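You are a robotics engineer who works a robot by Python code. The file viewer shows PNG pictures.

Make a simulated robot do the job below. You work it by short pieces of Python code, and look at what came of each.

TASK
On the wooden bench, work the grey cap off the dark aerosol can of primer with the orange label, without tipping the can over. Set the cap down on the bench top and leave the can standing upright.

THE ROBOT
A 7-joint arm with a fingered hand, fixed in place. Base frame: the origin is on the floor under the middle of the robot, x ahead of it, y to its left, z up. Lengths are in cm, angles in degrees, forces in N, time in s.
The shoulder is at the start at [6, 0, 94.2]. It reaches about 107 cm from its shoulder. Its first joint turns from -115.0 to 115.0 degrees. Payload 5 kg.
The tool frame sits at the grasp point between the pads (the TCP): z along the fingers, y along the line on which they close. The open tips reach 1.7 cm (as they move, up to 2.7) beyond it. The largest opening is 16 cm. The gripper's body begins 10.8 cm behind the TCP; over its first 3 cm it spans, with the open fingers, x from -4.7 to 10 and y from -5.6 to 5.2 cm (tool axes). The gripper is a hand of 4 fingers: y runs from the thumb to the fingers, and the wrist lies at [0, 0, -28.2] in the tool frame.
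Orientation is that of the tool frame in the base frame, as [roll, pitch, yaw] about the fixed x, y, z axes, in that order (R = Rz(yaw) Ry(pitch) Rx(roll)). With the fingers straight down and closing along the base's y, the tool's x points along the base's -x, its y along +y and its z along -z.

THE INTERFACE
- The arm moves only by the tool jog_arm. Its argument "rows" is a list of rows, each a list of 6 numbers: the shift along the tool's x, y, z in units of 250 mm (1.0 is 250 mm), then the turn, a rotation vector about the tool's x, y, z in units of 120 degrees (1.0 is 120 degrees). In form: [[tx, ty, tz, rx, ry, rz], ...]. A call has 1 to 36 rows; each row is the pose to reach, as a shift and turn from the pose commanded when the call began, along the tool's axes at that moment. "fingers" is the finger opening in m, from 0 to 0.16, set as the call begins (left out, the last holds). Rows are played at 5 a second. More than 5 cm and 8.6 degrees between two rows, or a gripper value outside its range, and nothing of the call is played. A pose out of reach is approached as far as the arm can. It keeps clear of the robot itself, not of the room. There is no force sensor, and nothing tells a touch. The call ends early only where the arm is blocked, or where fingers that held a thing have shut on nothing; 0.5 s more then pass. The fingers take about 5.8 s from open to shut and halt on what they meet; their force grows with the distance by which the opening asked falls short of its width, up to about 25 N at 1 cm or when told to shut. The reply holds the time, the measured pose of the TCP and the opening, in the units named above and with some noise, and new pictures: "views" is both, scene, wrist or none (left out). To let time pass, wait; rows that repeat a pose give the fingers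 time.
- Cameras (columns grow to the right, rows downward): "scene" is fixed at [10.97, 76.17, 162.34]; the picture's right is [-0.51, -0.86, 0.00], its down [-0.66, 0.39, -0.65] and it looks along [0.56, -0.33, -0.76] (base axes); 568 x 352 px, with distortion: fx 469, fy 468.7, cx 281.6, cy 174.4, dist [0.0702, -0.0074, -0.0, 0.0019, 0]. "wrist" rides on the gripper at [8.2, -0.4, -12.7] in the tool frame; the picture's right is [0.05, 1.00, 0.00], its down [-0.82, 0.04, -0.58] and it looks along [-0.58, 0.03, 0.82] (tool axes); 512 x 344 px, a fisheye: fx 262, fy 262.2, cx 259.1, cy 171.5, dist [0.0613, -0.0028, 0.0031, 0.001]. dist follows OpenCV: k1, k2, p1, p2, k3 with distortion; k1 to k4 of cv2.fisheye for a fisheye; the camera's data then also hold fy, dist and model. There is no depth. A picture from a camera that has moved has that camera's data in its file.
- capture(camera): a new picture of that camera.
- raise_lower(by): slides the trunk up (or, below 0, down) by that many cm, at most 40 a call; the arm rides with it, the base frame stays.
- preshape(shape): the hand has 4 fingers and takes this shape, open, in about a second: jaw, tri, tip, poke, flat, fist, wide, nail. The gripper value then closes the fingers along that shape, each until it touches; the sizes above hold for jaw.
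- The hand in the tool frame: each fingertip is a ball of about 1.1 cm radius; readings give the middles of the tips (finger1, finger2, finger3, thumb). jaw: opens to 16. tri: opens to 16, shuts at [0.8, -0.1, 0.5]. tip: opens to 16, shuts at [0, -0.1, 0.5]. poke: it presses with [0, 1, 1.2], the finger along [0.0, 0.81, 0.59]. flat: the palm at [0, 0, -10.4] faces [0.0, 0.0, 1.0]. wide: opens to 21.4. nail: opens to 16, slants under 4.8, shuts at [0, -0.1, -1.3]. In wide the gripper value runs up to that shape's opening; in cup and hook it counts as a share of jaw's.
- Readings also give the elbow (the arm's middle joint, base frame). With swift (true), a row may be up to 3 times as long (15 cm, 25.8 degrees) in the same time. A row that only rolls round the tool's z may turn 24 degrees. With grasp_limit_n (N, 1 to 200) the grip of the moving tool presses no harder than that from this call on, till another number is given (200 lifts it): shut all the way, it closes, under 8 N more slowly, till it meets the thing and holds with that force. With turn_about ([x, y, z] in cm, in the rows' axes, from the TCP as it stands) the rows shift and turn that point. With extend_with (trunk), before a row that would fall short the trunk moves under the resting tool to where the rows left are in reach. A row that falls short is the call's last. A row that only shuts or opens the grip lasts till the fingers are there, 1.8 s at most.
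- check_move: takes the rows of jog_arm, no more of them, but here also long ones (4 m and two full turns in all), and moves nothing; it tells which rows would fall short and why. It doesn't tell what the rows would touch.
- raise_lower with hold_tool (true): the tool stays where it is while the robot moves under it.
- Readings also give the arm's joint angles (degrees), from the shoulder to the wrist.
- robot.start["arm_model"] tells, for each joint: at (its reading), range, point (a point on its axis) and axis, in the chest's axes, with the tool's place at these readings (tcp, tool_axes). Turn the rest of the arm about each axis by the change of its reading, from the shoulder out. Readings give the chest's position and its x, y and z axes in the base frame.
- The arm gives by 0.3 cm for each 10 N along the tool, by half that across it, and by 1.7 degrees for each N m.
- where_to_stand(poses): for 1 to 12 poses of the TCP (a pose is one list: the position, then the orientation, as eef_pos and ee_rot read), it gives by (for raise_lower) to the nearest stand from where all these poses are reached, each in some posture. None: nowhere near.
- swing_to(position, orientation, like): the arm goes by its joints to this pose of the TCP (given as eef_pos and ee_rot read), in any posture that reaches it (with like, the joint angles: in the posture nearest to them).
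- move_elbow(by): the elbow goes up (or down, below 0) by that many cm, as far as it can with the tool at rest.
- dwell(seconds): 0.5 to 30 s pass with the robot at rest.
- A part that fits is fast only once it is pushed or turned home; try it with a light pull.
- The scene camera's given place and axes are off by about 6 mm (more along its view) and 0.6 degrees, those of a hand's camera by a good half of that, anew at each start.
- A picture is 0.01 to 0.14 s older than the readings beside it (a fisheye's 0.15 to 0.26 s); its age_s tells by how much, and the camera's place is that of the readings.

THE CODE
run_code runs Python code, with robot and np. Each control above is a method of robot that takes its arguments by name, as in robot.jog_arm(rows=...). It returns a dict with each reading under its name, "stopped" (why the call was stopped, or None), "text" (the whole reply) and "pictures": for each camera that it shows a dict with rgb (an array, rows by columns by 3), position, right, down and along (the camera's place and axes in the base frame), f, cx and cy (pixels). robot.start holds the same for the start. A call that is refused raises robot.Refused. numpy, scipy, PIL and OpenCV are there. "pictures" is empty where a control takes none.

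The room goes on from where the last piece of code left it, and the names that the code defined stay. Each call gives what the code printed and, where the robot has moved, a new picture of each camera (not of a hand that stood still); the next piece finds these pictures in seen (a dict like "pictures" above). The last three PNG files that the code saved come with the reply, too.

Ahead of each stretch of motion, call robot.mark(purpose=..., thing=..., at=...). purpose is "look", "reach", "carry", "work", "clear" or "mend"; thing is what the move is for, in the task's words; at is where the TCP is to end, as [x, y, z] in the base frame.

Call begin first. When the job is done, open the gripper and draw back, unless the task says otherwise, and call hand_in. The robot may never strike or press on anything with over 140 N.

Request:
begin()

```text
The code runs in /workdir/runs/start0.
clock: 0.0
eef_pos: [40.83, 36.15, 121.98]
ee_rot: [179.9, 0.0, -179.9]
width: 16.04
shape: jaw
fingertips: [[3.02, 8.96, 0.73], [-0.04, 9.02, 0.65], [-3.02, 8.98, 0.72], [0.04, -9.17, 0.42]]
joint angles: [-41.0, 19.4, 9.1, 44.8, -70.6, 156.4, -109.2]
elbow: [18.15, 11.04, 129.67]
trunk travel left (down, up): [-55.1, 43.9]
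chest position: [-0.09, -0.11, 94.25]
chest axes: [[1.0, 0.0, 0.0], [0.0, 1.0, -0.0002], [0.0, 0.0002, 1.0]]
at 0 s; pictures: scene, wrist
```

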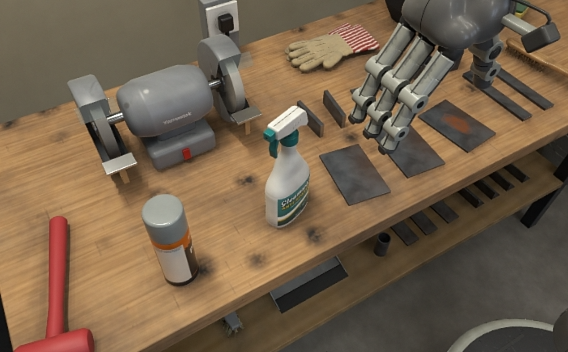

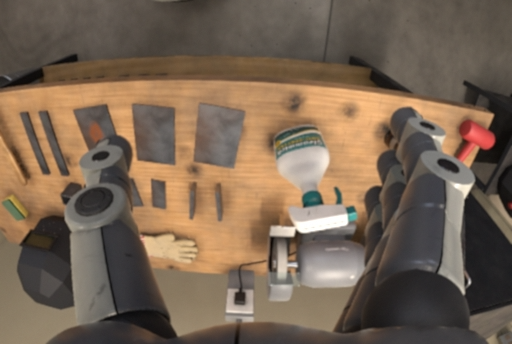

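```python
import cv2
from PIL import Image
s=robot.start
for k,v in s.items():
    if k!='pictures': print(k,v)
for c,p in s['pictures'].items():
    print(c,{k:v for k,v in p.items() if k!='rgb'})
    Image.fromarray(p['rgb']).resize((p['rgb'].shape[1]*3,p['rgb'].shape[0]*3),Image.BICUBIC).save(c+'0.png')
```

```text
stopped None
text clock: 0.0
eef_pos: [40.83, 36.15, 121.98]
ee_rot: [179.9, 0.0, -179.9]
width: 16.04
shape: jaw
fingertips: [[3.02, 8.96, 0.73], [-0.04, 9.02, 0.65], [-3.02, 8.98, 0.72], [0.04, -9.17, 0.42]]
joint angles: [-41.0, 19.4, 9.1, 44.8, -70.6, 156.4, -109.2]
elbow: [18.15, 11.04, 129.67]
trunk travel left (down, up): [-55.1, 43.9]
chest position: [-0.09, -0.11, 94.25]
chest axes: [[1.0, 0.0, 0.0], [0.0, 1.0, -0.0002], [0.0, 0.0002, 1.0]]
clock 0.0
eef_pos [40.83, 36.15, 121.98]
ee_rot [179.9, 0.0, -179.9]
width 16.04
shape jaw
fingertips [[3.02, 8.96, 0.73], [-0.04, 9.02, 0.65], [-3.02, 8.98, 0.72], [0.04, -9.17, 0.42]]
joint angles [-41.0, 19.4, 9.1, 44.8, -70.6, 156.4, -109.2]
elbow [18.15, 11.04, 129.67]
trunk travel left (down, up) [-55.1, 43.9]
chest position [-0.09, -0.11, 94.25]
chest axes [[1.0, 0.0, 0.0], [0.0, 1.0, -0.0002], [0.0, 0.0002, 1.0]]
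arm_model {'at': [-40.98, 19.44, 9.05, 44.83, -70.64, 156.38, -109.23], 'range': [[-112.0, 112.0], [-18.0, 155.0], [-147.0, 147.0], [2.0, 147.0], [-164.0, 164.0], [-164.0, 164.0], [-172.0, 172.0]], 'point': [[6.0, -0.01, -9.99], [6.0, -0.02, 0.01], [8.91, 2.52, 10.95], [18.09, 11.31, 35.19], [24.66, 18.28, 44.24], [40.73, 36.17, 55.93], [40.73, 36.17, 48.93]], 'axis': [[0.0, 0.0002, -1.0], [-0.6559, 0.7549, 0.0001], [0.2512, 0.2181, 0.9431], [-0.7597, 0.6482, 0.0524], [0.601, 0.669, 0.4372], [0.2854, 0.8178, -0.4997], [0.0002, 0.0005, -1.0]], 'slides': [False, False, False, False, False, False, False], 'tcp': [40.74, 36.18, 27.76], 'tool_axes': [[-1.0, 0.0001, -0.0002], [0.0001, 1.0, 0.0005], [0.0002, 0.0005, -1.0]]}
scene {'position': array([ 10.97,  76.17, 162.34]), 'right': array([-0.5089, -0.8608,  0.    ]), 'down': array([-0.6576,  0.3887, -0.6454]), 'along': array([ 0.5556, -0.3284, -0.7638]), 'f': 469.0, 'cx': 281.6, 'cy': 174.4, 'fy': 468.7, 'dist': array([ 0.0702, -0.0074, -0.    ,  0.0019,  0.    ]), 'model': 'radial', 'age_s': 0.059}
wrist {'position': array([ 32.5 ,  35.89, 134.7 ]), 'right': array([-5.260e-02,  9.986e-01,  1.000e-04]), 'down': array([0.8159, 0.0429, 0.5765]), 'along': array([ 0.5757,  0.0305, -0.8171]), 'f': 262.0, 'cx': 259.1, 'cy': 171.5, 'fy': 262.2, 'dist': array([ 0.0613, -0.0028,  0.0031,  0.001 ]), 'model': 'fisheye', 'age_s': 0.182}
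at 0 s; pictures: scene0.png, wrist0.png
```

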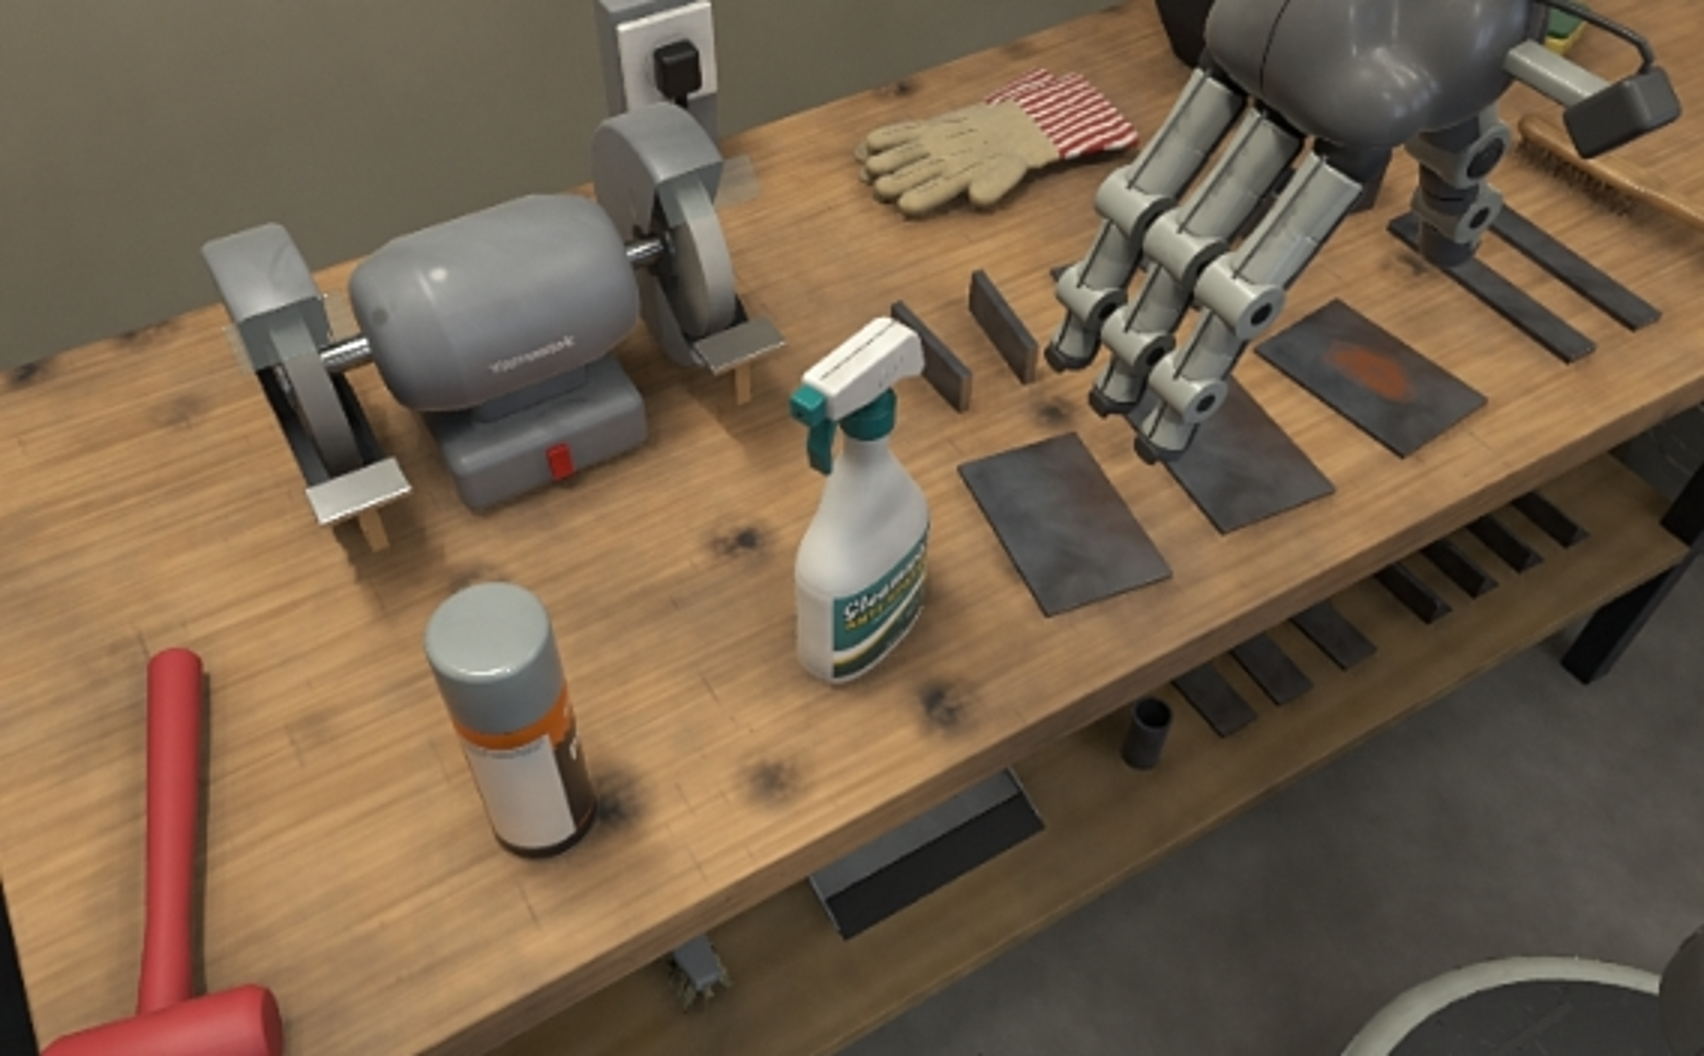

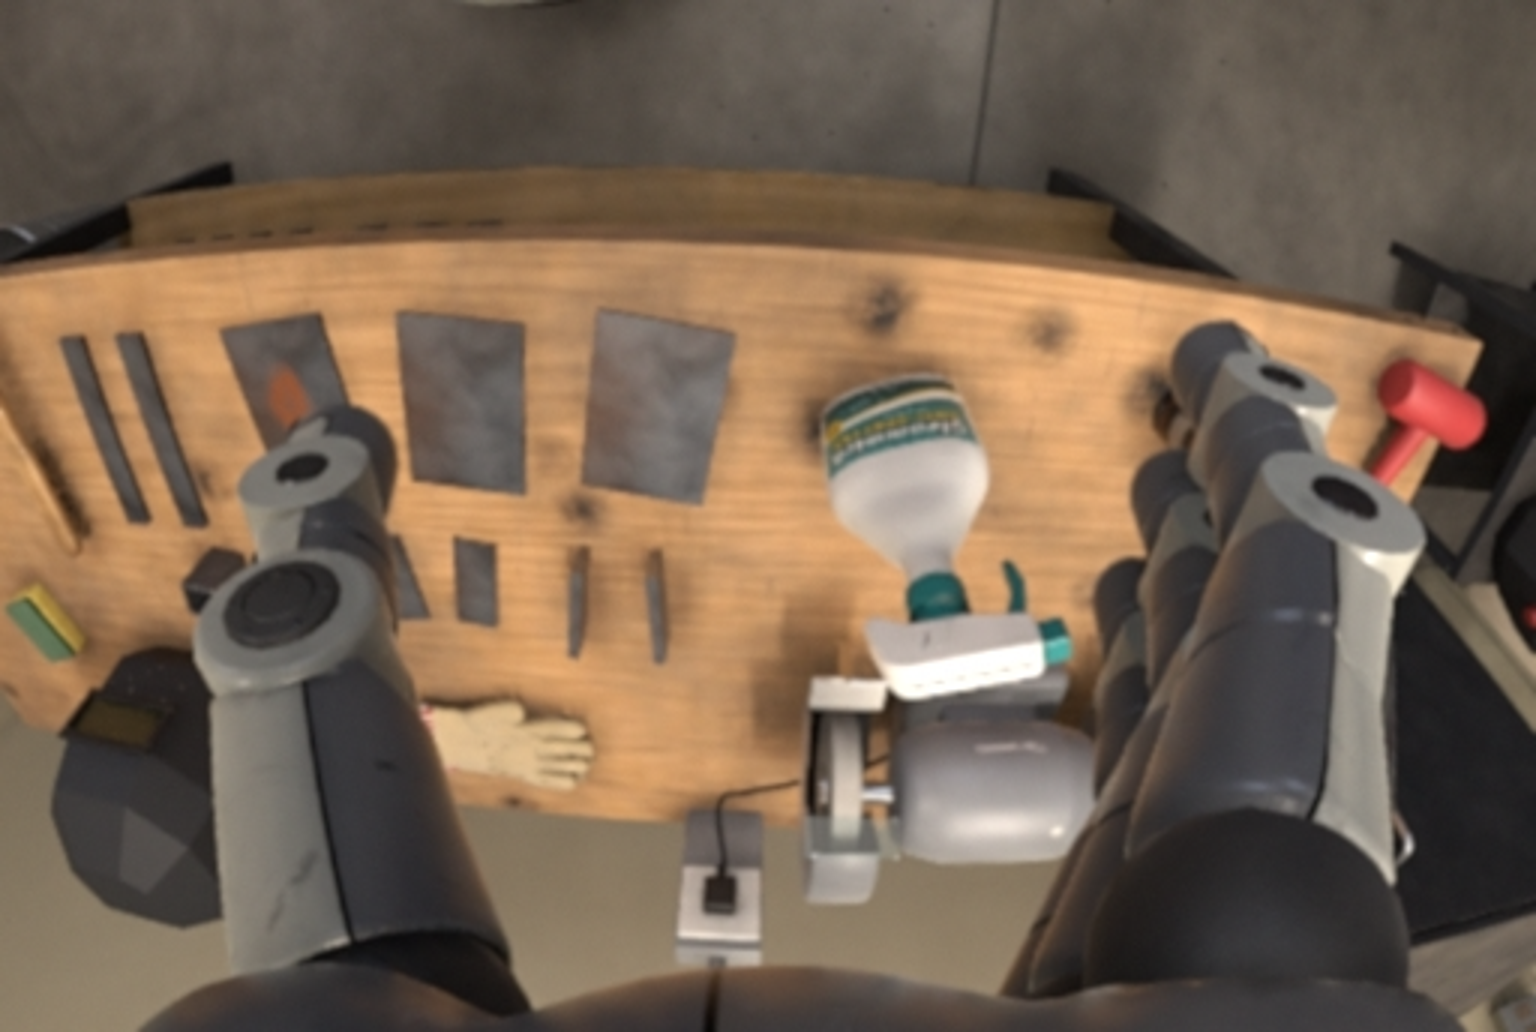

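```python
from scipy.spatial.transform import Rotation as Ro
def K(p): return np.array([[p['f'],0,p['cx']],[0,p.get('fy',p['f']),p['cy']],[0,0,1.]])
def Rc(p): return np.array([p['right'],p['down'],p['along']],float)
def ray(p,uv):
    a=np.array(uv,float).reshape(1,1,2)
    if p['model']=='fisheye': n=cv2.fisheye.undistortPoints(a,K(p),np.array(p['dist'],float))
    else: n=cv2.undistortPoints(a,K(p),np.array(p['dist'],float))
    d=Rc(p).T@np.array([*n.ravel(),1]); return d/np.linalg.norm(d)
def proj(p,X):
    X=np.atleast_2d(np.array(X,float)); c=(X-p['position'])@Rc(p).T
    if p['model']=='fisheye': o,_=cv2.fisheye.projectPoints(c.reshape(-1,1,3),np.zeros(3),np.zeros(3),K(p),np.array(p['dist'],float))
    else: o,_=cv2.projectPoints(c,np.zeros(3),np.zeros(3),K(p),np.array(p['dist'],float))
    return o.reshape(-1,2)
def tri(*obs):
    A=np.zeros((3,3));b=np.zeros(3);L=[]
    for p,uv in obs:
        d=ray(p,uv);M=np.eye(3)-np.outer(d,d);A+=M;b+=M@p['position'];L.append((M,p['position']))
    X=np.linalg.solve(A,b);return X.round(2),[round(float(np.linalg.norm(M@(X-o))),2) for M,o in L]
def onz(p,uv,z):
    d=ray(p,uv);return p['position']+d*(z-p['position'][2])/d[2]
def crop(p,box,k,name,pts=None):
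    im=Image.fromarray(p['rgb']).crop(box); im=im.resize((im.width*k,im.height*k),Image.BICUBIC)
    a=np.array(im)
    if pts is not None:
        for u,v in pts:
            cv2.circle(a,(int(round((u+.5-box[0])*k-.5)),int(round((v+.5-box[1])*k-.5))),1,(0,255,0),-1)
    Image.fromarray(a).save(name)
S0=s['pictures']['scene'];W0=s['pictures']['wrist']
f3=lambda u,v:((u+.5)/3-.5,(v+.5)/3-.5)
for a,b in [((958,467),(702,504)),((1074,432),(582,484)),((1171,574),(599,308)),((1048,615),(736,335)),((940,703),(882,308)),((770,780),(1048,330)),((1052,410),(581,508)),((1223,533),(525,323)),((1334,490),(398,311)),((1404,456),(320,313)),((1487,399),(221,329)),((805,402),(1062,640))]:
    print(tri((S0,f3(*a)),(W0,f3(*b))))
ims=[robot.capture(camera='scene')['pictures']['scene'] for i in range(6)]
Sm=dict(ims[0]);Sm['rgb']=np.mean([i['rgb'] for i in ims],0).astype(np.uint8)
crop(Sm,(120,180,230,300),9,'can.png')
```

```text
(array([68.96, 31.66, 82.6 ]), [0.47, 0.47])
(array([67.27, 22.01, 82.9 ]), [0.44, 0.44])
(array([52.25, 24.56, 83.27]), [0.46, 0.46])
(array([53.96, 34.12, 83.02]), [0.34, 0.34])
(array([51.75, 44.32, 82.47]), [0.55, 0.55])
(array([52.49, 56.87, 82.23]), [0.58, 0.58])
(array([70.66, 21.39, 81.8 ]), [0.65, 0.65])
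(array([53.24, 19.17, 83.6 ]), [0.37, 0.37])
(array([52.11,  9.73, 84.  ]), [0.4, 0.4])
(array([51.67,  3.76, 84.91]), [0.3, 0.3])
(array([51.94, -4.12, 86.66]), [0.33, 0.33])
(array([ 57.81,  50.85, 108.87]), [0.43, 0.43])
at 0 s; pictures: can.png
```

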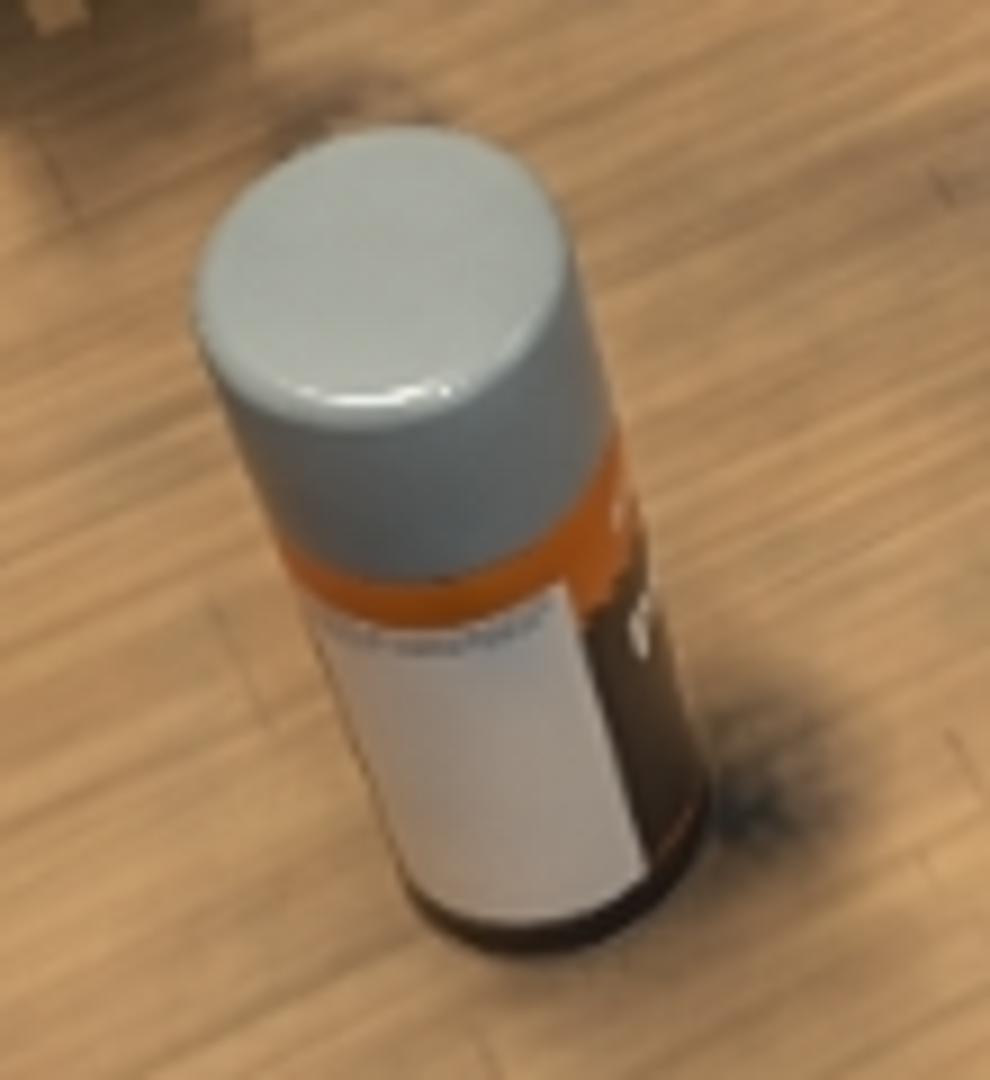

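```python
from scipy.optimize import least_squares
ws=[robot.capture(camera='wrist')['pictures']['wrist'] for i in range(6)]
Wm=dict(ws[0]);Wm['rgb']=np.mean([i['rgb'] for i in ws],0).astype(np.uint8)
for k in ['position','right','down','along']: Wm[k]=np.mean([i[k] for i in ws],0); print(k,Wm[k],np.std([i[k] for i in ws],0))
pairs=[((958,467),(702,504)),((1074,432),(582,484)),((1171,574),(599,308)),((1048,615),(736,335)),((940,703),(882,308)),((770,780),(1048,330)),((1052,410),(581,508)),((1223,533),(525,323)),((1334,490),(398,311)),((1404,456),(320,313)),((1487,399),(221,329)),((1583,353),(131,332)),((1649,322),(73,337)),((900,88),(514,801))]
def adj(p,d):
    q=dict(p);R=Ro.from_rotvec(np.radians(d[3:6])).as_matrix()@Rc(p)
    q['position']=p['position']+Rc(p).T@d[:3];q['right'],q['down'],q['along']=R;return q
def res(x):
    a=adj(Sm,x[:6]);b=adj(Wm,x[6:12]);r=list(x[:12]/np.array([.4,.4,.7,.4,.4,.4,.25,.25,.35,.25,.25,.25]))
    for u,v in pairs:
        X=onz(a,f3(*u),x[12]);r+=list((proj(b,X)[0]-f3(*v))/.6)
    return r
o=least_squares(res,np.r_[np.zeros(12),82]);print(o.x.round(2),np.round(o.fun,1));print(np.sqrt(np.diag(np.linalg.inv(o.jac.T@o.jac))).round(2))
dS=o.x[:6];dW=o.x[6:12];zb=o.x[12]
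Sa=adj(Sm,dS)
g=lambda u,v:(120+(u+.5)/9-.5,180+(v+.5)/9-.5)
top=[g(*q) for q in [(193,300),(215,220),(290,152),(390,123),(490,143),(555,200)]]
bot=[g(*q) for q in [(410,895),(460,938),(530,955),(600,940),(670,892),(712,820)]]
rim=[g(*q) for q in [(285,535),(340,572),(410,585),(490,565),(560,520),(610,450)]]
def cres(x,zb):
    r=[]
    for P,z in [(top,x[3]),(bot,zb),(rim,x[4])]:
        r+=[np.linalg.norm(onz(Sa,q,z)[:2]-x[:2])-x[2] for q in P]
    return r
for z in [zb-1,zb,zb+1]:
    c=least_squares(cres,[55,70,3.3,102,97],args=(z,));print(z,c.x.round(2),np.round(c.fun,2))
for nm,q in dict(hammer_end=(178,655),hammer_head=(280,1030),edge1=(430,1050),edge2=(1000,730),left=(0,880),grinderL=(478,515),grinderR=(645,440),back=(0,370)).items(): print(nm,onz(Sa,f3(*q),zb).round(1))
```

```text
position [ 32.5   35.89 134.7 ] [0.00000000e+00 7.10542736e-15 2.84217094e-14]
right [-5.260e-02  9.986e-01  1.000e-04] [0. 0. 0.]
down [0.8159 0.0429 0.5765] [0.00000000e+00 0.00000000e+00 1.11022302e-16]
along [ 0.5757  0.0305 -0.8171] [0. 0. 0.]
[ 3.000e-02  4.800e-01  3.500e-01  9.000e-02 -1.800e-01  1.000e-02
 -5.000e-02  1.700e-01 -1.300e-01  1.500e-01 -4.000e-02 -5.000e-02
  8.208e+01] [ 0.1  1.2  0.5  0.2 -0.4  0.  -0.2  0.7 -0.4  0.6 -0.2 -0.2 -0.8 -1.
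 -0.9 -1.2 -0.1  0.4 -1.3 -1.6  0.5  1.3  0.3  1.6  1.7  1.4 -0.7 -0.7
  0.6 -0.2 -0.2 -0.7  0.4  0.5 -0.6  0.7 -0.1 -0.7  1.6  0.6]
[0.34 0.32 0.62 0.2  0.22 0.21 0.24 0.23 0.33 0.21 0.21 0.2  0.78]
81.0786424572941 [ 58.44  70.02   3.29 100.65  95.52] [-0.07  0.01  0.04  0.02 -0.08 -0.03  0.08  0.02  0.02 -0.03 -0.04  0.04
 -0.05 -0.02  0.03 -0.02 -0.02  0.08]
82.0786424572941 [ 57.85  70.09   3.25 101.41  96.34] [-0.07  0.01  0.04  0.02 -0.07 -0.03  0.08  0.02  0.02 -0.03 -0.04  0.04
 -0.05 -0.02  0.03 -0.02 -0.02  0.08]
83.0786424572941 [ 57.26  70.17   3.21 102.17  97.16] [-0.07  0.01  0.04  0.02 -0.07 -0.03  0.08  0.02  0.02 -0.03 -0.04  0.04
 -0.05 -0.02  0.03 -0.02 -0.02  0.08]
hammer_end [81.5 86.7 82.1]
hammer_head [52.7 88.  82.1]
edge1 [47.3 81.3 82.1]
edge2 [48.1 42.1 82.1]
left [70.3 99.5 82.1]
grinderL [83.1 64.8 82.1]
grinderR [83.8 50.9 82.1]
back [116.5  91.5  82.1]
at 0 s; pictures: none, as the robot has not moved
```

```python
def Rtool(az,th,roll=0):
    a,t=np.radians([az,th]);h=np.array([np.cos(a),np.sin(a),0]);up=np.array([0,0,1.])
    z=h*np.sin(t)-up*np.cos(t);x=-h*np.cos(t)-up*np.sin(t);y=np.cross(z,x)
    return np.c_[x,y,z]@Ro.from_euler('z',roll,degrees=True).as_matrix()
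eul=lambda R:[float(v) for v in Ro.from_matrix(R).as_euler('xyz',degrees=True)]
for az in [40,53]:
  for th in [25,30,35,40,45]:
    R=Rtool(az,th);G=np.array([57.9,70.1,99.3])
    P=[list(map(float,G))+eul(R),list(map(float,G+[0,0,8]))+eul(R),list(map(float,G-10*R[:,2]))+eul(R),[54.,58.,85.]+eul(R)]
    print(az,th,robot.where_to_stand(poses=P)['text'])
Wa=adj(Wm,dW)
for nm,a,b in [('nozzle',(797,405),(1070,640)),('trig',(822,470),(1008,563)),('headback',(885,320),(905,695))]:
    print(nm,tri((Sa,f3(*a)),(Wa,f3(*b))))
for q in [(800,660),(835,685),(880,665),(922,622)]: print(onz(Sa,f3(*q),zb).round(1))
```

```text
40 25 by: None
40 30 by: 30.0
40 35 by: 30.0
40 40 by: 30.0
40 45 by: 20.0
53 25 by: None
53 30 by: 30.0
53 35 by: 30.0
53 40 by: 30.0
53 45 by: 20.0
nozzle (array([ 57.64,  51.3 , 108.78]), [0.06, 0.06])
trig (array([ 57.96,  49.68, 102.48]), [0.08, 0.08])
headback (array([ 61.2 ,  43.68, 108.87]), [0.28, 0.28])
[59.6 50.7 82.1]
[56.6 49.7 82.1]
[56.5 46.2 82.1]
[58.  41.8 82.1]
at 0 s; pictures: scene, wrist
```

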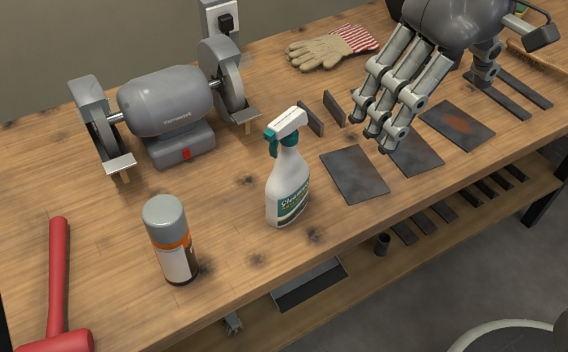

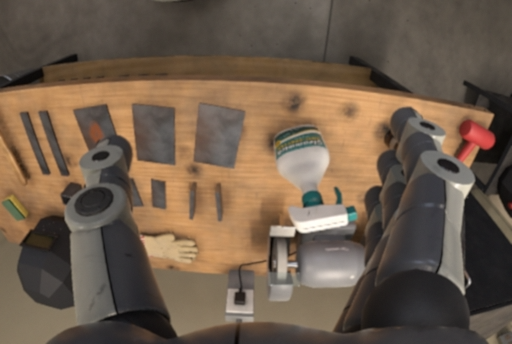

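```python
am=s['arm_model'];q0=np.array(am['at']);PT=np.array(am['point']);AX=np.array(am['axis']);AX/=np.linalg.norm(AX,axis=1)[:,None];RG=np.array(am['range'])
def fk(q,cz=94.25):
    R=np.eye(3);t=np.array([0,0,cz]);pts=[]
    for i in range(7):
        pts.append(R@PT[i]+t)
        Ri=Ro.from_rotvec(AX[i]*np.radians(q[i]-q0[i])).as_matrix()
        t=t+R@(PT[i]-Ri@PT[i]);R=R@Ri
    return R@np.array(am['tcp'])+t,R@np.array(am['tool_axes']).T,np.array(pts)
def ik(P,R,qs,cz):
    def r(q):
        p,Rr,_=fk(q,cz);return np.r_[p-P,np.degrees(Ro.from_matrix(Rr.T@R).as_rotvec())*.5,(q-qs)*.003]
    o=least_squares(r,np.clip(qs,RG[:,0]+.1,RG[:,1]-.1),bounds=(RG[:,0],RG[:,1]));return o.x,np.linalg.norm(o.fun[:6])
for e in [2,10,20,30,45,60]:
    q=q0.copy();q[3]=e;pts=fk(q)[2];print(e,np.linalg.norm(pts[5]-pts[1]).round(1))
G=np.array([57.9,70.1,99.3])
for th in [30,35,40,45,60,75,90]:
    R=Rtool(53,th)
    print(th,[robot.where_to_stand(poses=[list(map(float,P))+eul(R)])['text'] for P in [G,G+[0,0,8],G-10*R[:,2],[54,58,85]]])
    for up in [0,20,30]:
        q,e=ik(G,R,q0,94.25+up);print('   ',up,q.round(0),round(e,2))
```

```text
2 78.1
10 78.4
20 78.2
30 77.4
45 75.1
60 71.5
30 ['by: 20.0', 'by: 30.0', 'by: 30.0', 'by: 0.0']
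    0 [ -51.   63.   28.   12.  -55.   91. -114.] 0.33
    20 [-38.  62.  38.  51. -58.  55. -85.] 0.01
    30 [-37.  69.  38.  54. -63.  46. -77.] 0.01
35 ['by: 20.0', 'by: 30.0', 'by: 30.0', 'by: 0.0']
    0 [-42.  53.  35.  37. -54.  72. -99.] 0.0
    20 [-35.  59.  39.  60. -62.  45. -75.] 0.01
    30 [-35.  66.  38.  61. -70.  37. -66.] 0.01
40 ['by: 20.0', 'by: 30.0', 'by: 30.0', 'by: 0.0']
    0 [-37.  48.  39.  50. -54.  59. -89.] 0.01
    20 [-33.  57.  40.  67. -68.  37. -64.] 0.01
    30 [-32.  66.  41.  68. -84.  32. -50.] 0.01
45 ['by: 20.0', 'by: 30.0', 'by: 20.0', 'by: 0.0']
    0 [-34.  45.  40.  59. -56.  48. -81.] 0.01
    20 [-30.  57.  42.  73. -83.  31. -48.] 0.01
    30 [-50.  58.   6.  73. -41.   7. -56.] 0.01
60 ['by: 20.0', 'by: 20.0', 'by: 0.0', 'by: 0.0']
    0 [-40.  35.  21.  78. -56.  14. -50.] 0.01
    20 [-57.  48.  -5.  85.  -2. -15. -77.] 0.01
    30 [-55.  58.  -2.  83.   6. -24. -82.] 0.01
75 ['by: 0.0', 'by: 10.0', 'by: 0.0', 'by: 0.0']
    0 [-57.  34.  -4.  89.   4. -20. -82.] 0.01
    20 [-47.  52.   9.  91.  14. -43. -88.] 0.01
    30 [-41.  65.  17.  86.  14. -51. -93.] 0.01
solution.py:74: UserWarning: Gimbal lock detected. Setting third angle to zero since it is not possible to uniquely determine all angles.
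90 ['by: 0.0', 'by: 0.0', 'by: 0.0', 'by: 0.0']
    0 [-44.  39.  13.  93.  15. -48. -87.] 0.01
    20 [ -25.   69.   41.   90.    8.  -66. -104.] 0.01
    30 [ -15.   96.   61.   82.  -11.  -61. -126.] 0.01
at 0 s; pictures: scene, wrist
```

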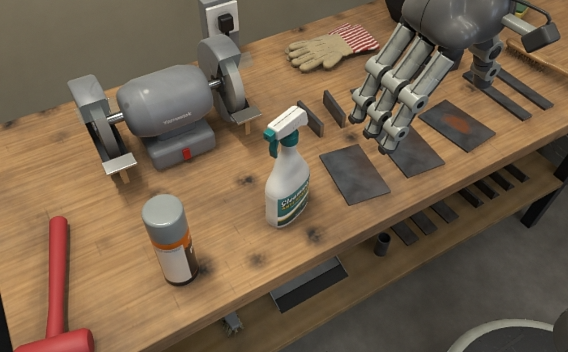

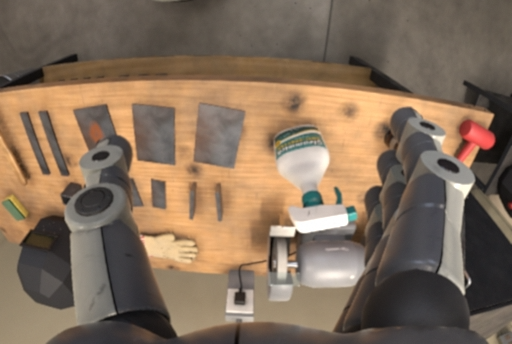

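```python
from scipy.spatial.transform import Slerp
from scipy.interpolate import CubicSpline
cmd={'P':np.array(s['eef_pos'],float),'R':Ro.from_euler('xyz',s['ee_rot'],degrees=True).as_matrix()}
def show(r):
    print({k:r[k] for k in ['stopped','clock','eef_pos','ee_rot','width','fingertips','joint angles','chest position'] if k in r})
def rows_of(poses):
    return [[float(v) for v in np.r_[cmd['R'].T@(P-cmd['P'])/25,np.degrees(Ro.from_matrix(cmd['R'].T@R).as_rotvec())/120]] for P,R in poses]
def path(pts,R1,n):
    pts=np.array([cmd['P']]+list(pts),float);d=np.r_[0,np.cumsum(np.linalg.norm(np.diff(pts,axis=0),axis=1)+1e-6)];cs=CubicSpline(d/d[-1],pts)
    sl=Slerp([0,1],Ro.from_matrix([cmd['R'],R1]));u=np.arange(1,n+1)/n;u=.5*u+.5*(3*u**2-2*u**3)
    return [(cs(t),sl(min(t,1)).as_matrix()) for t in u]
def go(poses,**kw):
    r=robot.jog_arm(rows=rows_of(poses),**kw);show(r)
    Rm=Ro.from_euler('xyz',r['ee_rot'],degrees=True).as_matrix()
    if r['stopped']: print(r['text']);cmd['P']=np.array(r['eef_pos']);cmd['R']=Rm
    else: cmd['P'],cmd['R']=np.array(poses[-1][0]),poses[-1][1]
    print('err',(np.array(r['eef_pos'])-cmd['P']).round(2),np.degrees(Ro.from_matrix(Rm@cmd['R'].T).as_rotvec()).round(1))
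    return r
RG_=Rtool(53,28);pre=G-10*RG_[:,2]
robot.mark(purpose='reach',thing='grey cap',at=[float(v) for v in pre])
r=robot.raise_lower(by=22,hold_tool=True);show(r)
cmd={'P':np.array(r['eef_pos'],float),'R':Ro.from_euler('xyz',r['ee_rot'],degrees=True).as_matrix()}
ps=path([[47.5,56.5,118],pre],RG_,16)
ck=robot.check_move(rows=rows_of(ps));print(ck['text'])
```

```text
{'stopped': None, 'clock': 3.7, 'eef_pos': [40.82, 36.24, 121.85], 'ee_rot': [179.9, 0.0, -179.9], 'width': 16.04, 'fingertips': [[3.0, 9.06, 0.63], [0.02, 8.99, 0.64], [-3.0, 8.92, 0.57], [0.04, -9.17, 0.42]], 'joint angles': [-36.0, 10.5, 11.8, 90.5, -30.8, 94.9, -70.6], 'chest position': [0.03, 0.0, 116.21]}
every row is in reach
fingertips at the last pose, as now bent (base frame): [[46.5, 69.8, 106.2], [48.0, 71.9, 107.6], [49.6, 74.0, 109.0], [62.5, 60.9, 107.8]]
at 4 s; pictures: scene, wrist
```

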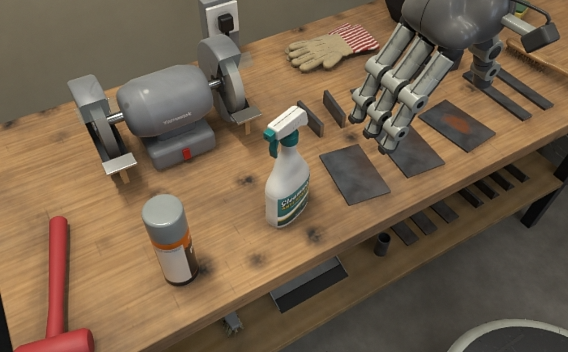

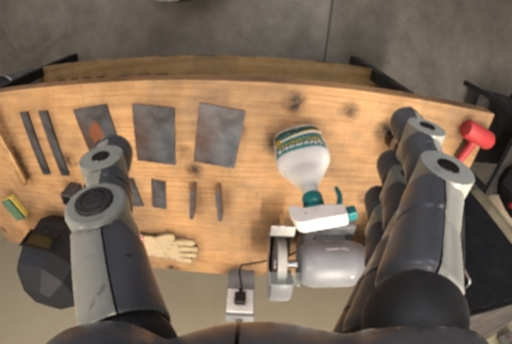

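```python
r=go(ps,fingers=0.10)
def snap(cam,n=5):
    L=[robot.capture(camera=cam)['pictures'][cam] for i in range(n)]
    m=dict(L[-1]);m['rgb']=np.mean([i['rgb'] for i in L],0).astype(np.uint8);return m
S1=snap('scene');W1=snap('wrist');r1=r
def circ(c,r,z,n=48): a=np.linspace(0,2*np.pi,n,endpoint=False);return np.c_[c[0]+r*np.cos(a),c[1]+r*np.sin(a),np.full(n,z)]
M=np.vstack([circ([57.85,70.09],3.25,z) for z in [82.08,96.34,101.41]])
crop(W1,(140,0,380,240),5,'w.png',proj(adj(W1,dW),M))
def tips(r): return np.array(r['eef_pos'])+np.array(r['fingertips'])@Ro.from_euler('xyz',r['ee_rot'],degrees=True).as_matrix().T
crop(S1,(100,100,300,300),5,'s.png',proj(adj(S1,dS),tips(r)))
```

```text
{'stopped': None, 'clock': 7.4, 'eef_pos': [54.96, 66.58, 108.29], 'ee_rot': [-179.9, 27.8, -126.9], 'width': 9.88, 'fingertips': [[3.01, 6.03, 0.62], [-0.01, 5.98, 0.59], [-2.98, 6.04, 0.59], [-0.05, -6.2, 0.38]], 'joint angles': [-42.1, 47.5, 22.8, 60.2, -38.0, 55.9, -92.5], 'chest position': [0.01, 0.01, 116.21]}
err [-0.11  0.23  0.16] [-0.2  0.   0.1]
at 7 s; pictures: scene, wrist, w.png, s.png
```

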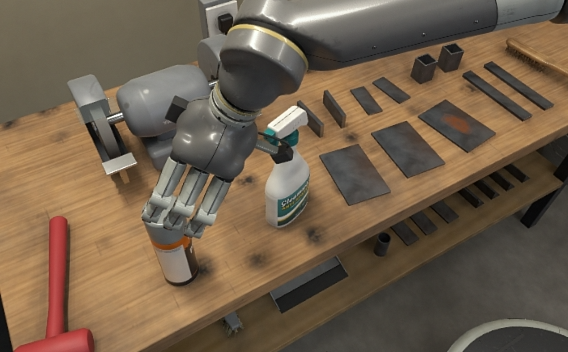

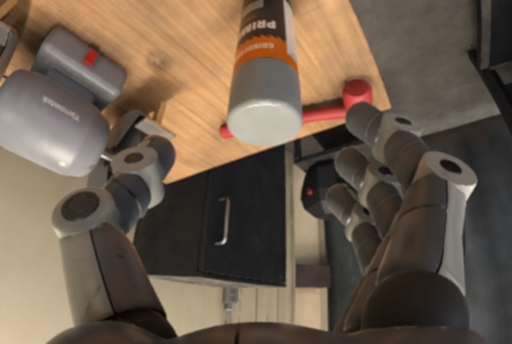

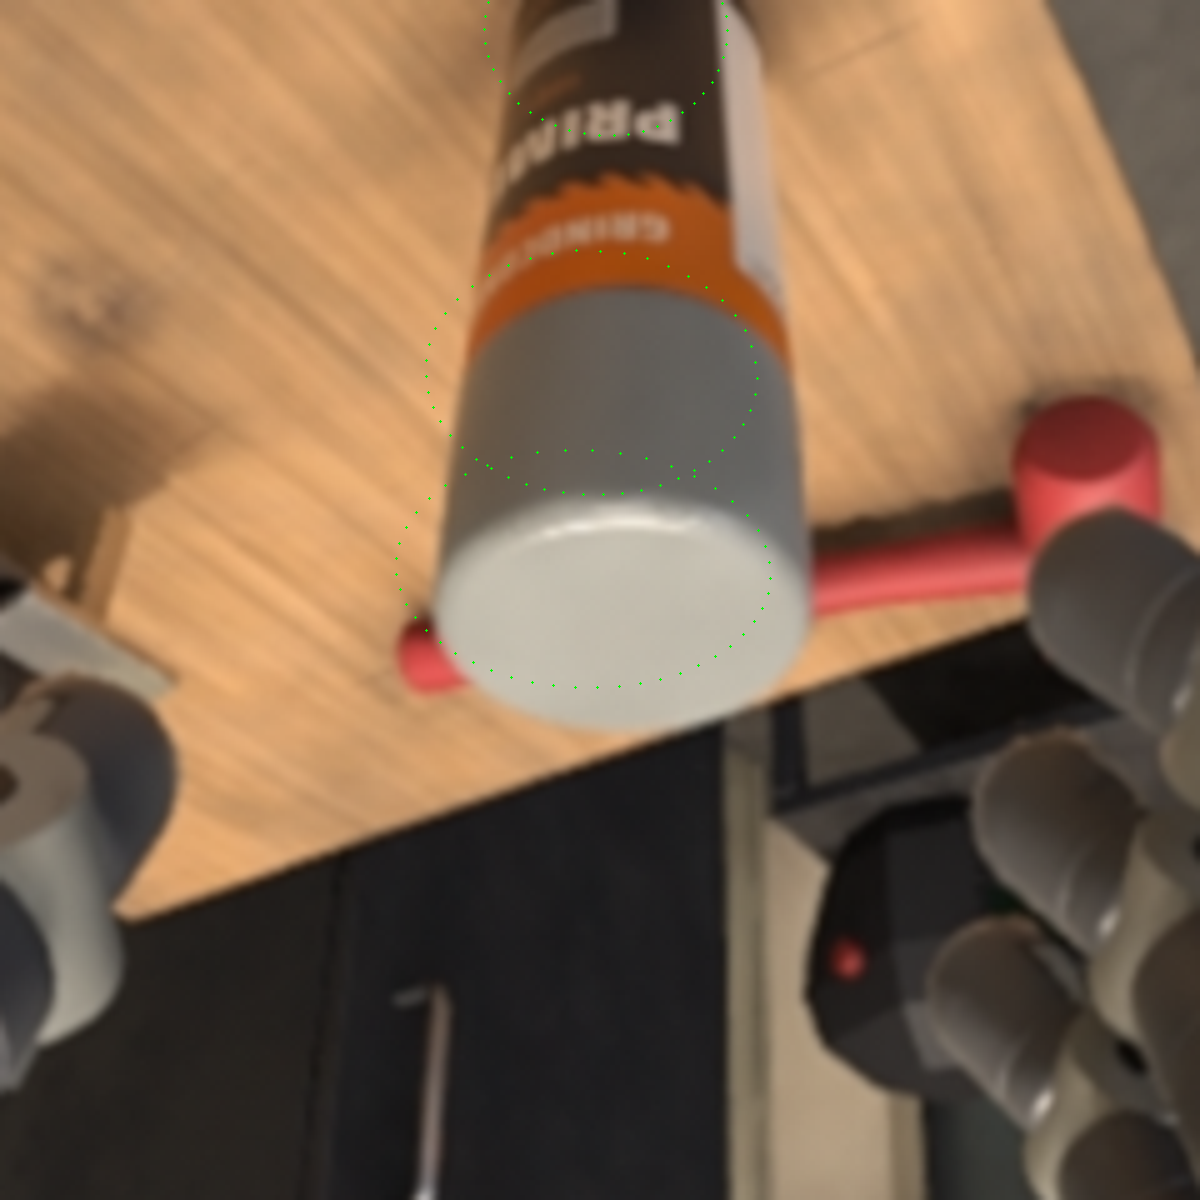

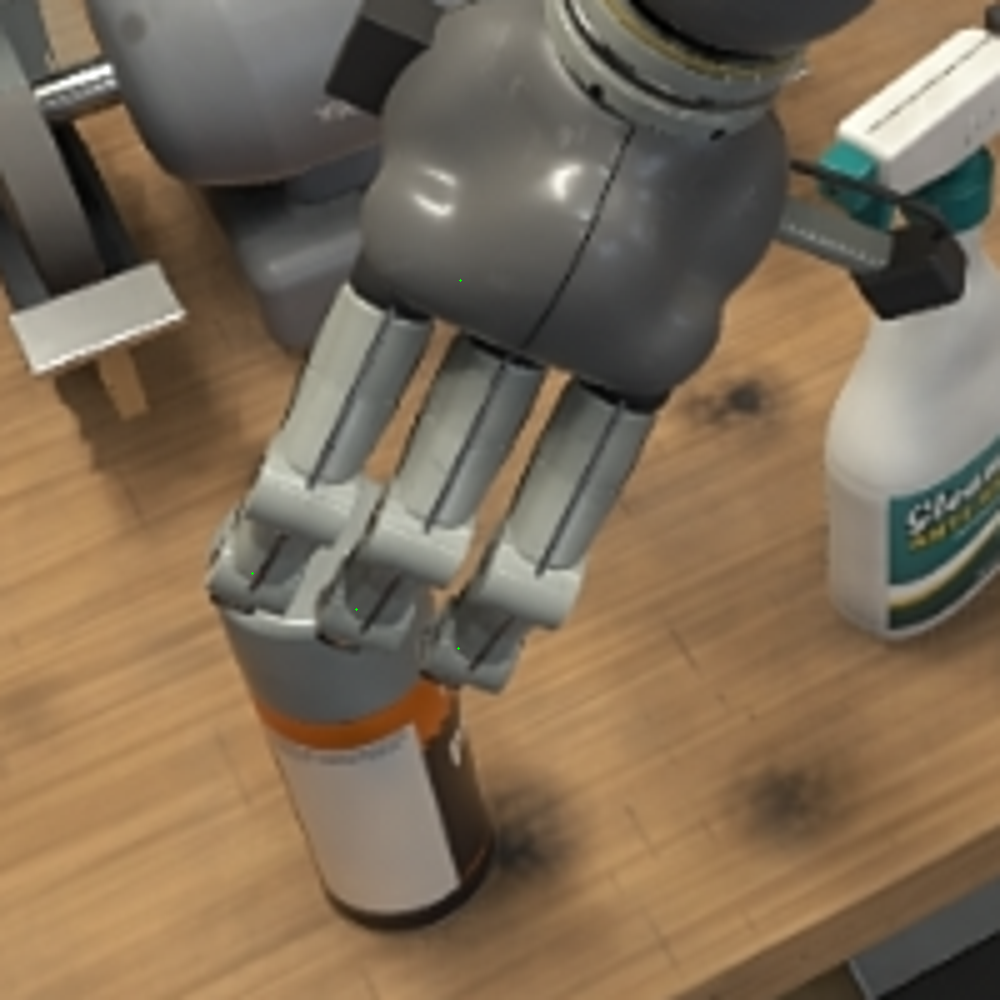

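```python
gw=lambda u,v:(140+(u+.5)/5-.5,(v+.5)/5-.5)
wrim=[gw(*q) for q in [(475,352),(510,322),(565,295),(630,285),(700,297),(755,325),(785,360)]]
wtop=[gw(*q) for q in [(445,655),(490,700),(550,724),(620,732),(690,724),(760,695),(800,650)]]
wside=[gw(*q) for q in [(438,580),(453,460),(468,360),(490,215),(812,580),(802,460),(792,360),(776,200)]]
def axd(p,uv,c):
    d=ray(p,uv)[:2];d/=np.linalg.norm(d);v=c-p['position'][:2];return abs(d[0]*v[1]-d[1]*v[0])
def res2(x):
    r=res(x[:13]);a=adj(Sm,x[:6]);b=adj(adj(W1,x[6:12]),x[18:24]);c=x[13:15];rad,zt,zr=x[15:18]
    r+=list(x[18:24]/.1)
    for P,z,rr in [(top,zt-.1,rad-.1),(bot,x[12],rad-.05),(rim,zr,rad)]: r+=[(np.linalg.norm(onz(a,q,z)[:2]-c)-rr)/.08 for q in P]
    for P,z,rr in [(wtop,zt-.1,rad-.1),(wrim,zr,rad)]: r+=[(np.linalg.norm(onz(b,q,z)[:2]-c)-rr)/.06 for q in P]
    r+=[(axd(b,q,c)-rad)/.05 for q in wside]
    X=onz(a,f3(475,585),x[12]);r+=list((proj(b,X)[0]-gw(90,300))/3)
    r+=list(np.array(tri_raw((a,f3(560,462)),(b,(91.5,57))))/.1)
    return r
def tri_raw(o1,o2):
    d1=ray(*o1);d2=ray(*o2);n=np.cross(d1,d2);return [(o1[0]['position']-o2[0]['position'])@n/np.linalg.norm(n)]
o2=least_squares(res2,np.r_[dS,dW,zb,57.85,70.09,3.25,101.4,96.3,np.zeros(6)]);print(o2.x.round(2));print(np.round(o2.fun,1));print(np.sqrt(np.diag(np.linalg.inv(o2.jac.T@o2.jac))).round(2))
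x=o2.x
M=np.vstack([circ(x[13:15],x[15],z) for z in [x[12],x[16],x[17]]])
Wb=adj(W1,x[6:12])
T=tips(r1);B=[]
for t in T:
    d=t-Wb['position'];d/=np.linalg.norm(d);e1=np.cross(d,[0,0,1]);e1/=np.linalg.norm(e1);e2=np.cross(d,e1)
    B+=[t+1.1*(np.cos(a)*e1+np.sin(a)*e2) for a in np.linspace(0,6.28,30)]
crop(W1,(80,0,440,260),4,'w.png',proj(Wb,np.vstack([M,B])))
```

```text
[ 3.1000e-01  3.6000e-01  2.8000e-01  2.6000e-01 -2.8000e-01  2.9000e-01
  1.7000e-01 -5.0000e-02 -7.0000e-01  1.0000e-02 -5.0000e-02  1.9000e-01
  8.3080e+01  5.6660e+01  6.9900e+01  3.1900e+00  1.0266e+02  9.7360e+01
 -3.0000e-02 -7.0000e-02 -1.0000e-02 -3.0000e-02  4.0000e-02  7.0000e-02]
[ 0.8  0.9  0.4  0.7 -0.7  0.7  0.7 -0.2 -2.   0.  -0.2  0.8 -0.6 -0.9
 -0.8 -1.2 -0.1  0.5 -1.1 -1.5  0.8  1.6  0.8  1.9  1.8  1.3 -0.7 -0.6
  0.4 -0.2 -0.4 -0.8  0.2  0.4 -0.8  0.6 -0.4 -0.9  1.9  0.4 -0.3 -0.7
 -0.1 -0.3  0.4  0.7  0.2  0.1 -0.1 -0.4 -1.   0.5  1.1 -0.  -0.3 -0.8
 -0.5  1.2 -0.6 -0.3  0.4 -0.4 -0.3  0.9  1.2  1.5  1.  -0.2 -1.1 -1.2
 -0.8  0.8 -0.7 -0.6 -0.1  0.1  0.9  0.8 -0.2 -0.1 -0.7 -1.3  0.4  0.4
  0.1  0.1  0.4  0.5  0.4]
[0.23 0.27 0.39 0.16 0.18 0.15 0.19 0.2  0.23 0.17 0.18 0.15 0.47 0.25
 0.24 0.04 0.33 0.36 0.09 0.09 0.1  0.1  0.1  0.09]
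at 7 s; pictures: w.png
```

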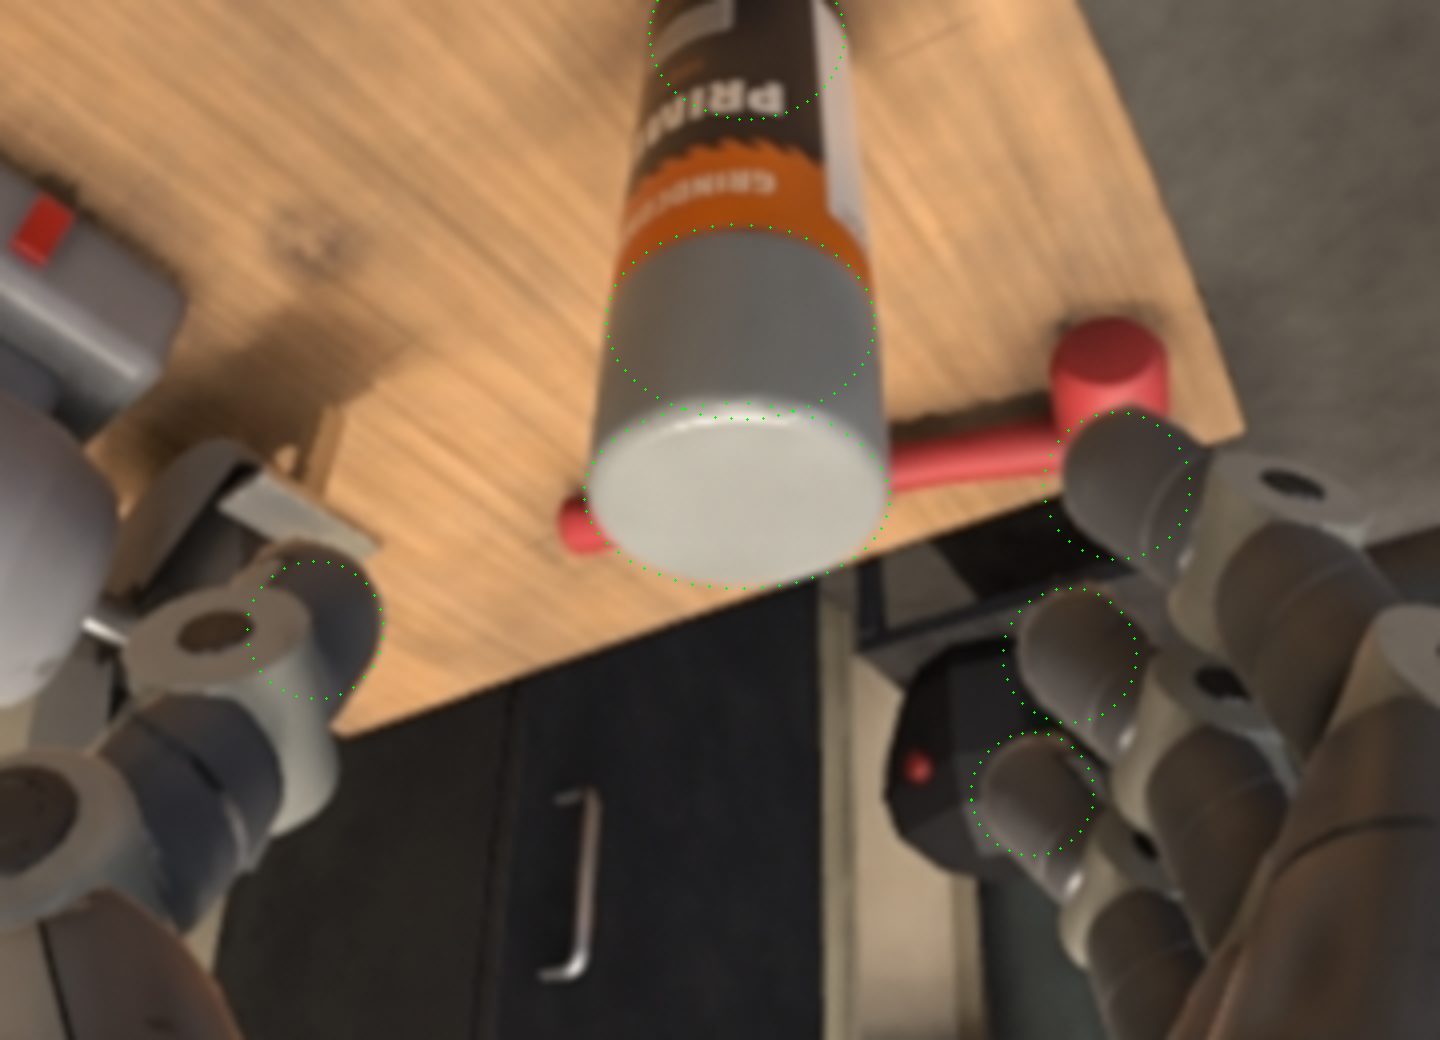

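```python
C=np.array([56.75,69.85]);G=np.r_[C,99.85]-.5*RG_[:,2]+.1*RG_[:,1]
off=np.array([-.08,.15,.12])
robot.mark(purpose='reach',thing='grey cap',at=[float(v) for v in G])
r=go(path([G-off],RG_,7),fingers=0.085);r2=r
S2=snap('scene');W2=snap('wrist')
crop(W2,(100,0,420,300),4,'w.png',proj(adj(W2,x[6:12]),M))
crop(S2,(100,140,260,300),6,'s.png',proj(adj(S2,x[:6]),tips(r)))
print(G,tips(r).round(2))
```

```text
{'stopped': None, 'clock': 9.2, 'eef_pos': [56.59, 69.19, 100.23], 'ee_rot': [180.0, 27.8, -127.1], 'width': 8.59, 'fingertips': [[3.01, 5.31, 0.57], [-0.03, 5.3, 0.53], [-2.9, 5.29, 0.59], [-0.03, -5.58, 0.37]], 'joint angles': [-44.5, 57.7, 21.4, 53.1, -38.8, 52.1, -90.9], 'chest position': [0.03, 0.01, 116.21]}
err [-0.02 -0.38  0.06] [-0.2  0.1 -0.1]
[ 56.52886893  69.72271317 100.2914738 ] [[ 50.91  70.48  98.32]
 [ 52.53  72.61  99.78]
 [ 54.08  74.65 101.06]
 [ 61.16  65.98  99.92]]
at 9 s; pictures: scene, wrist, w.png, s.png
```

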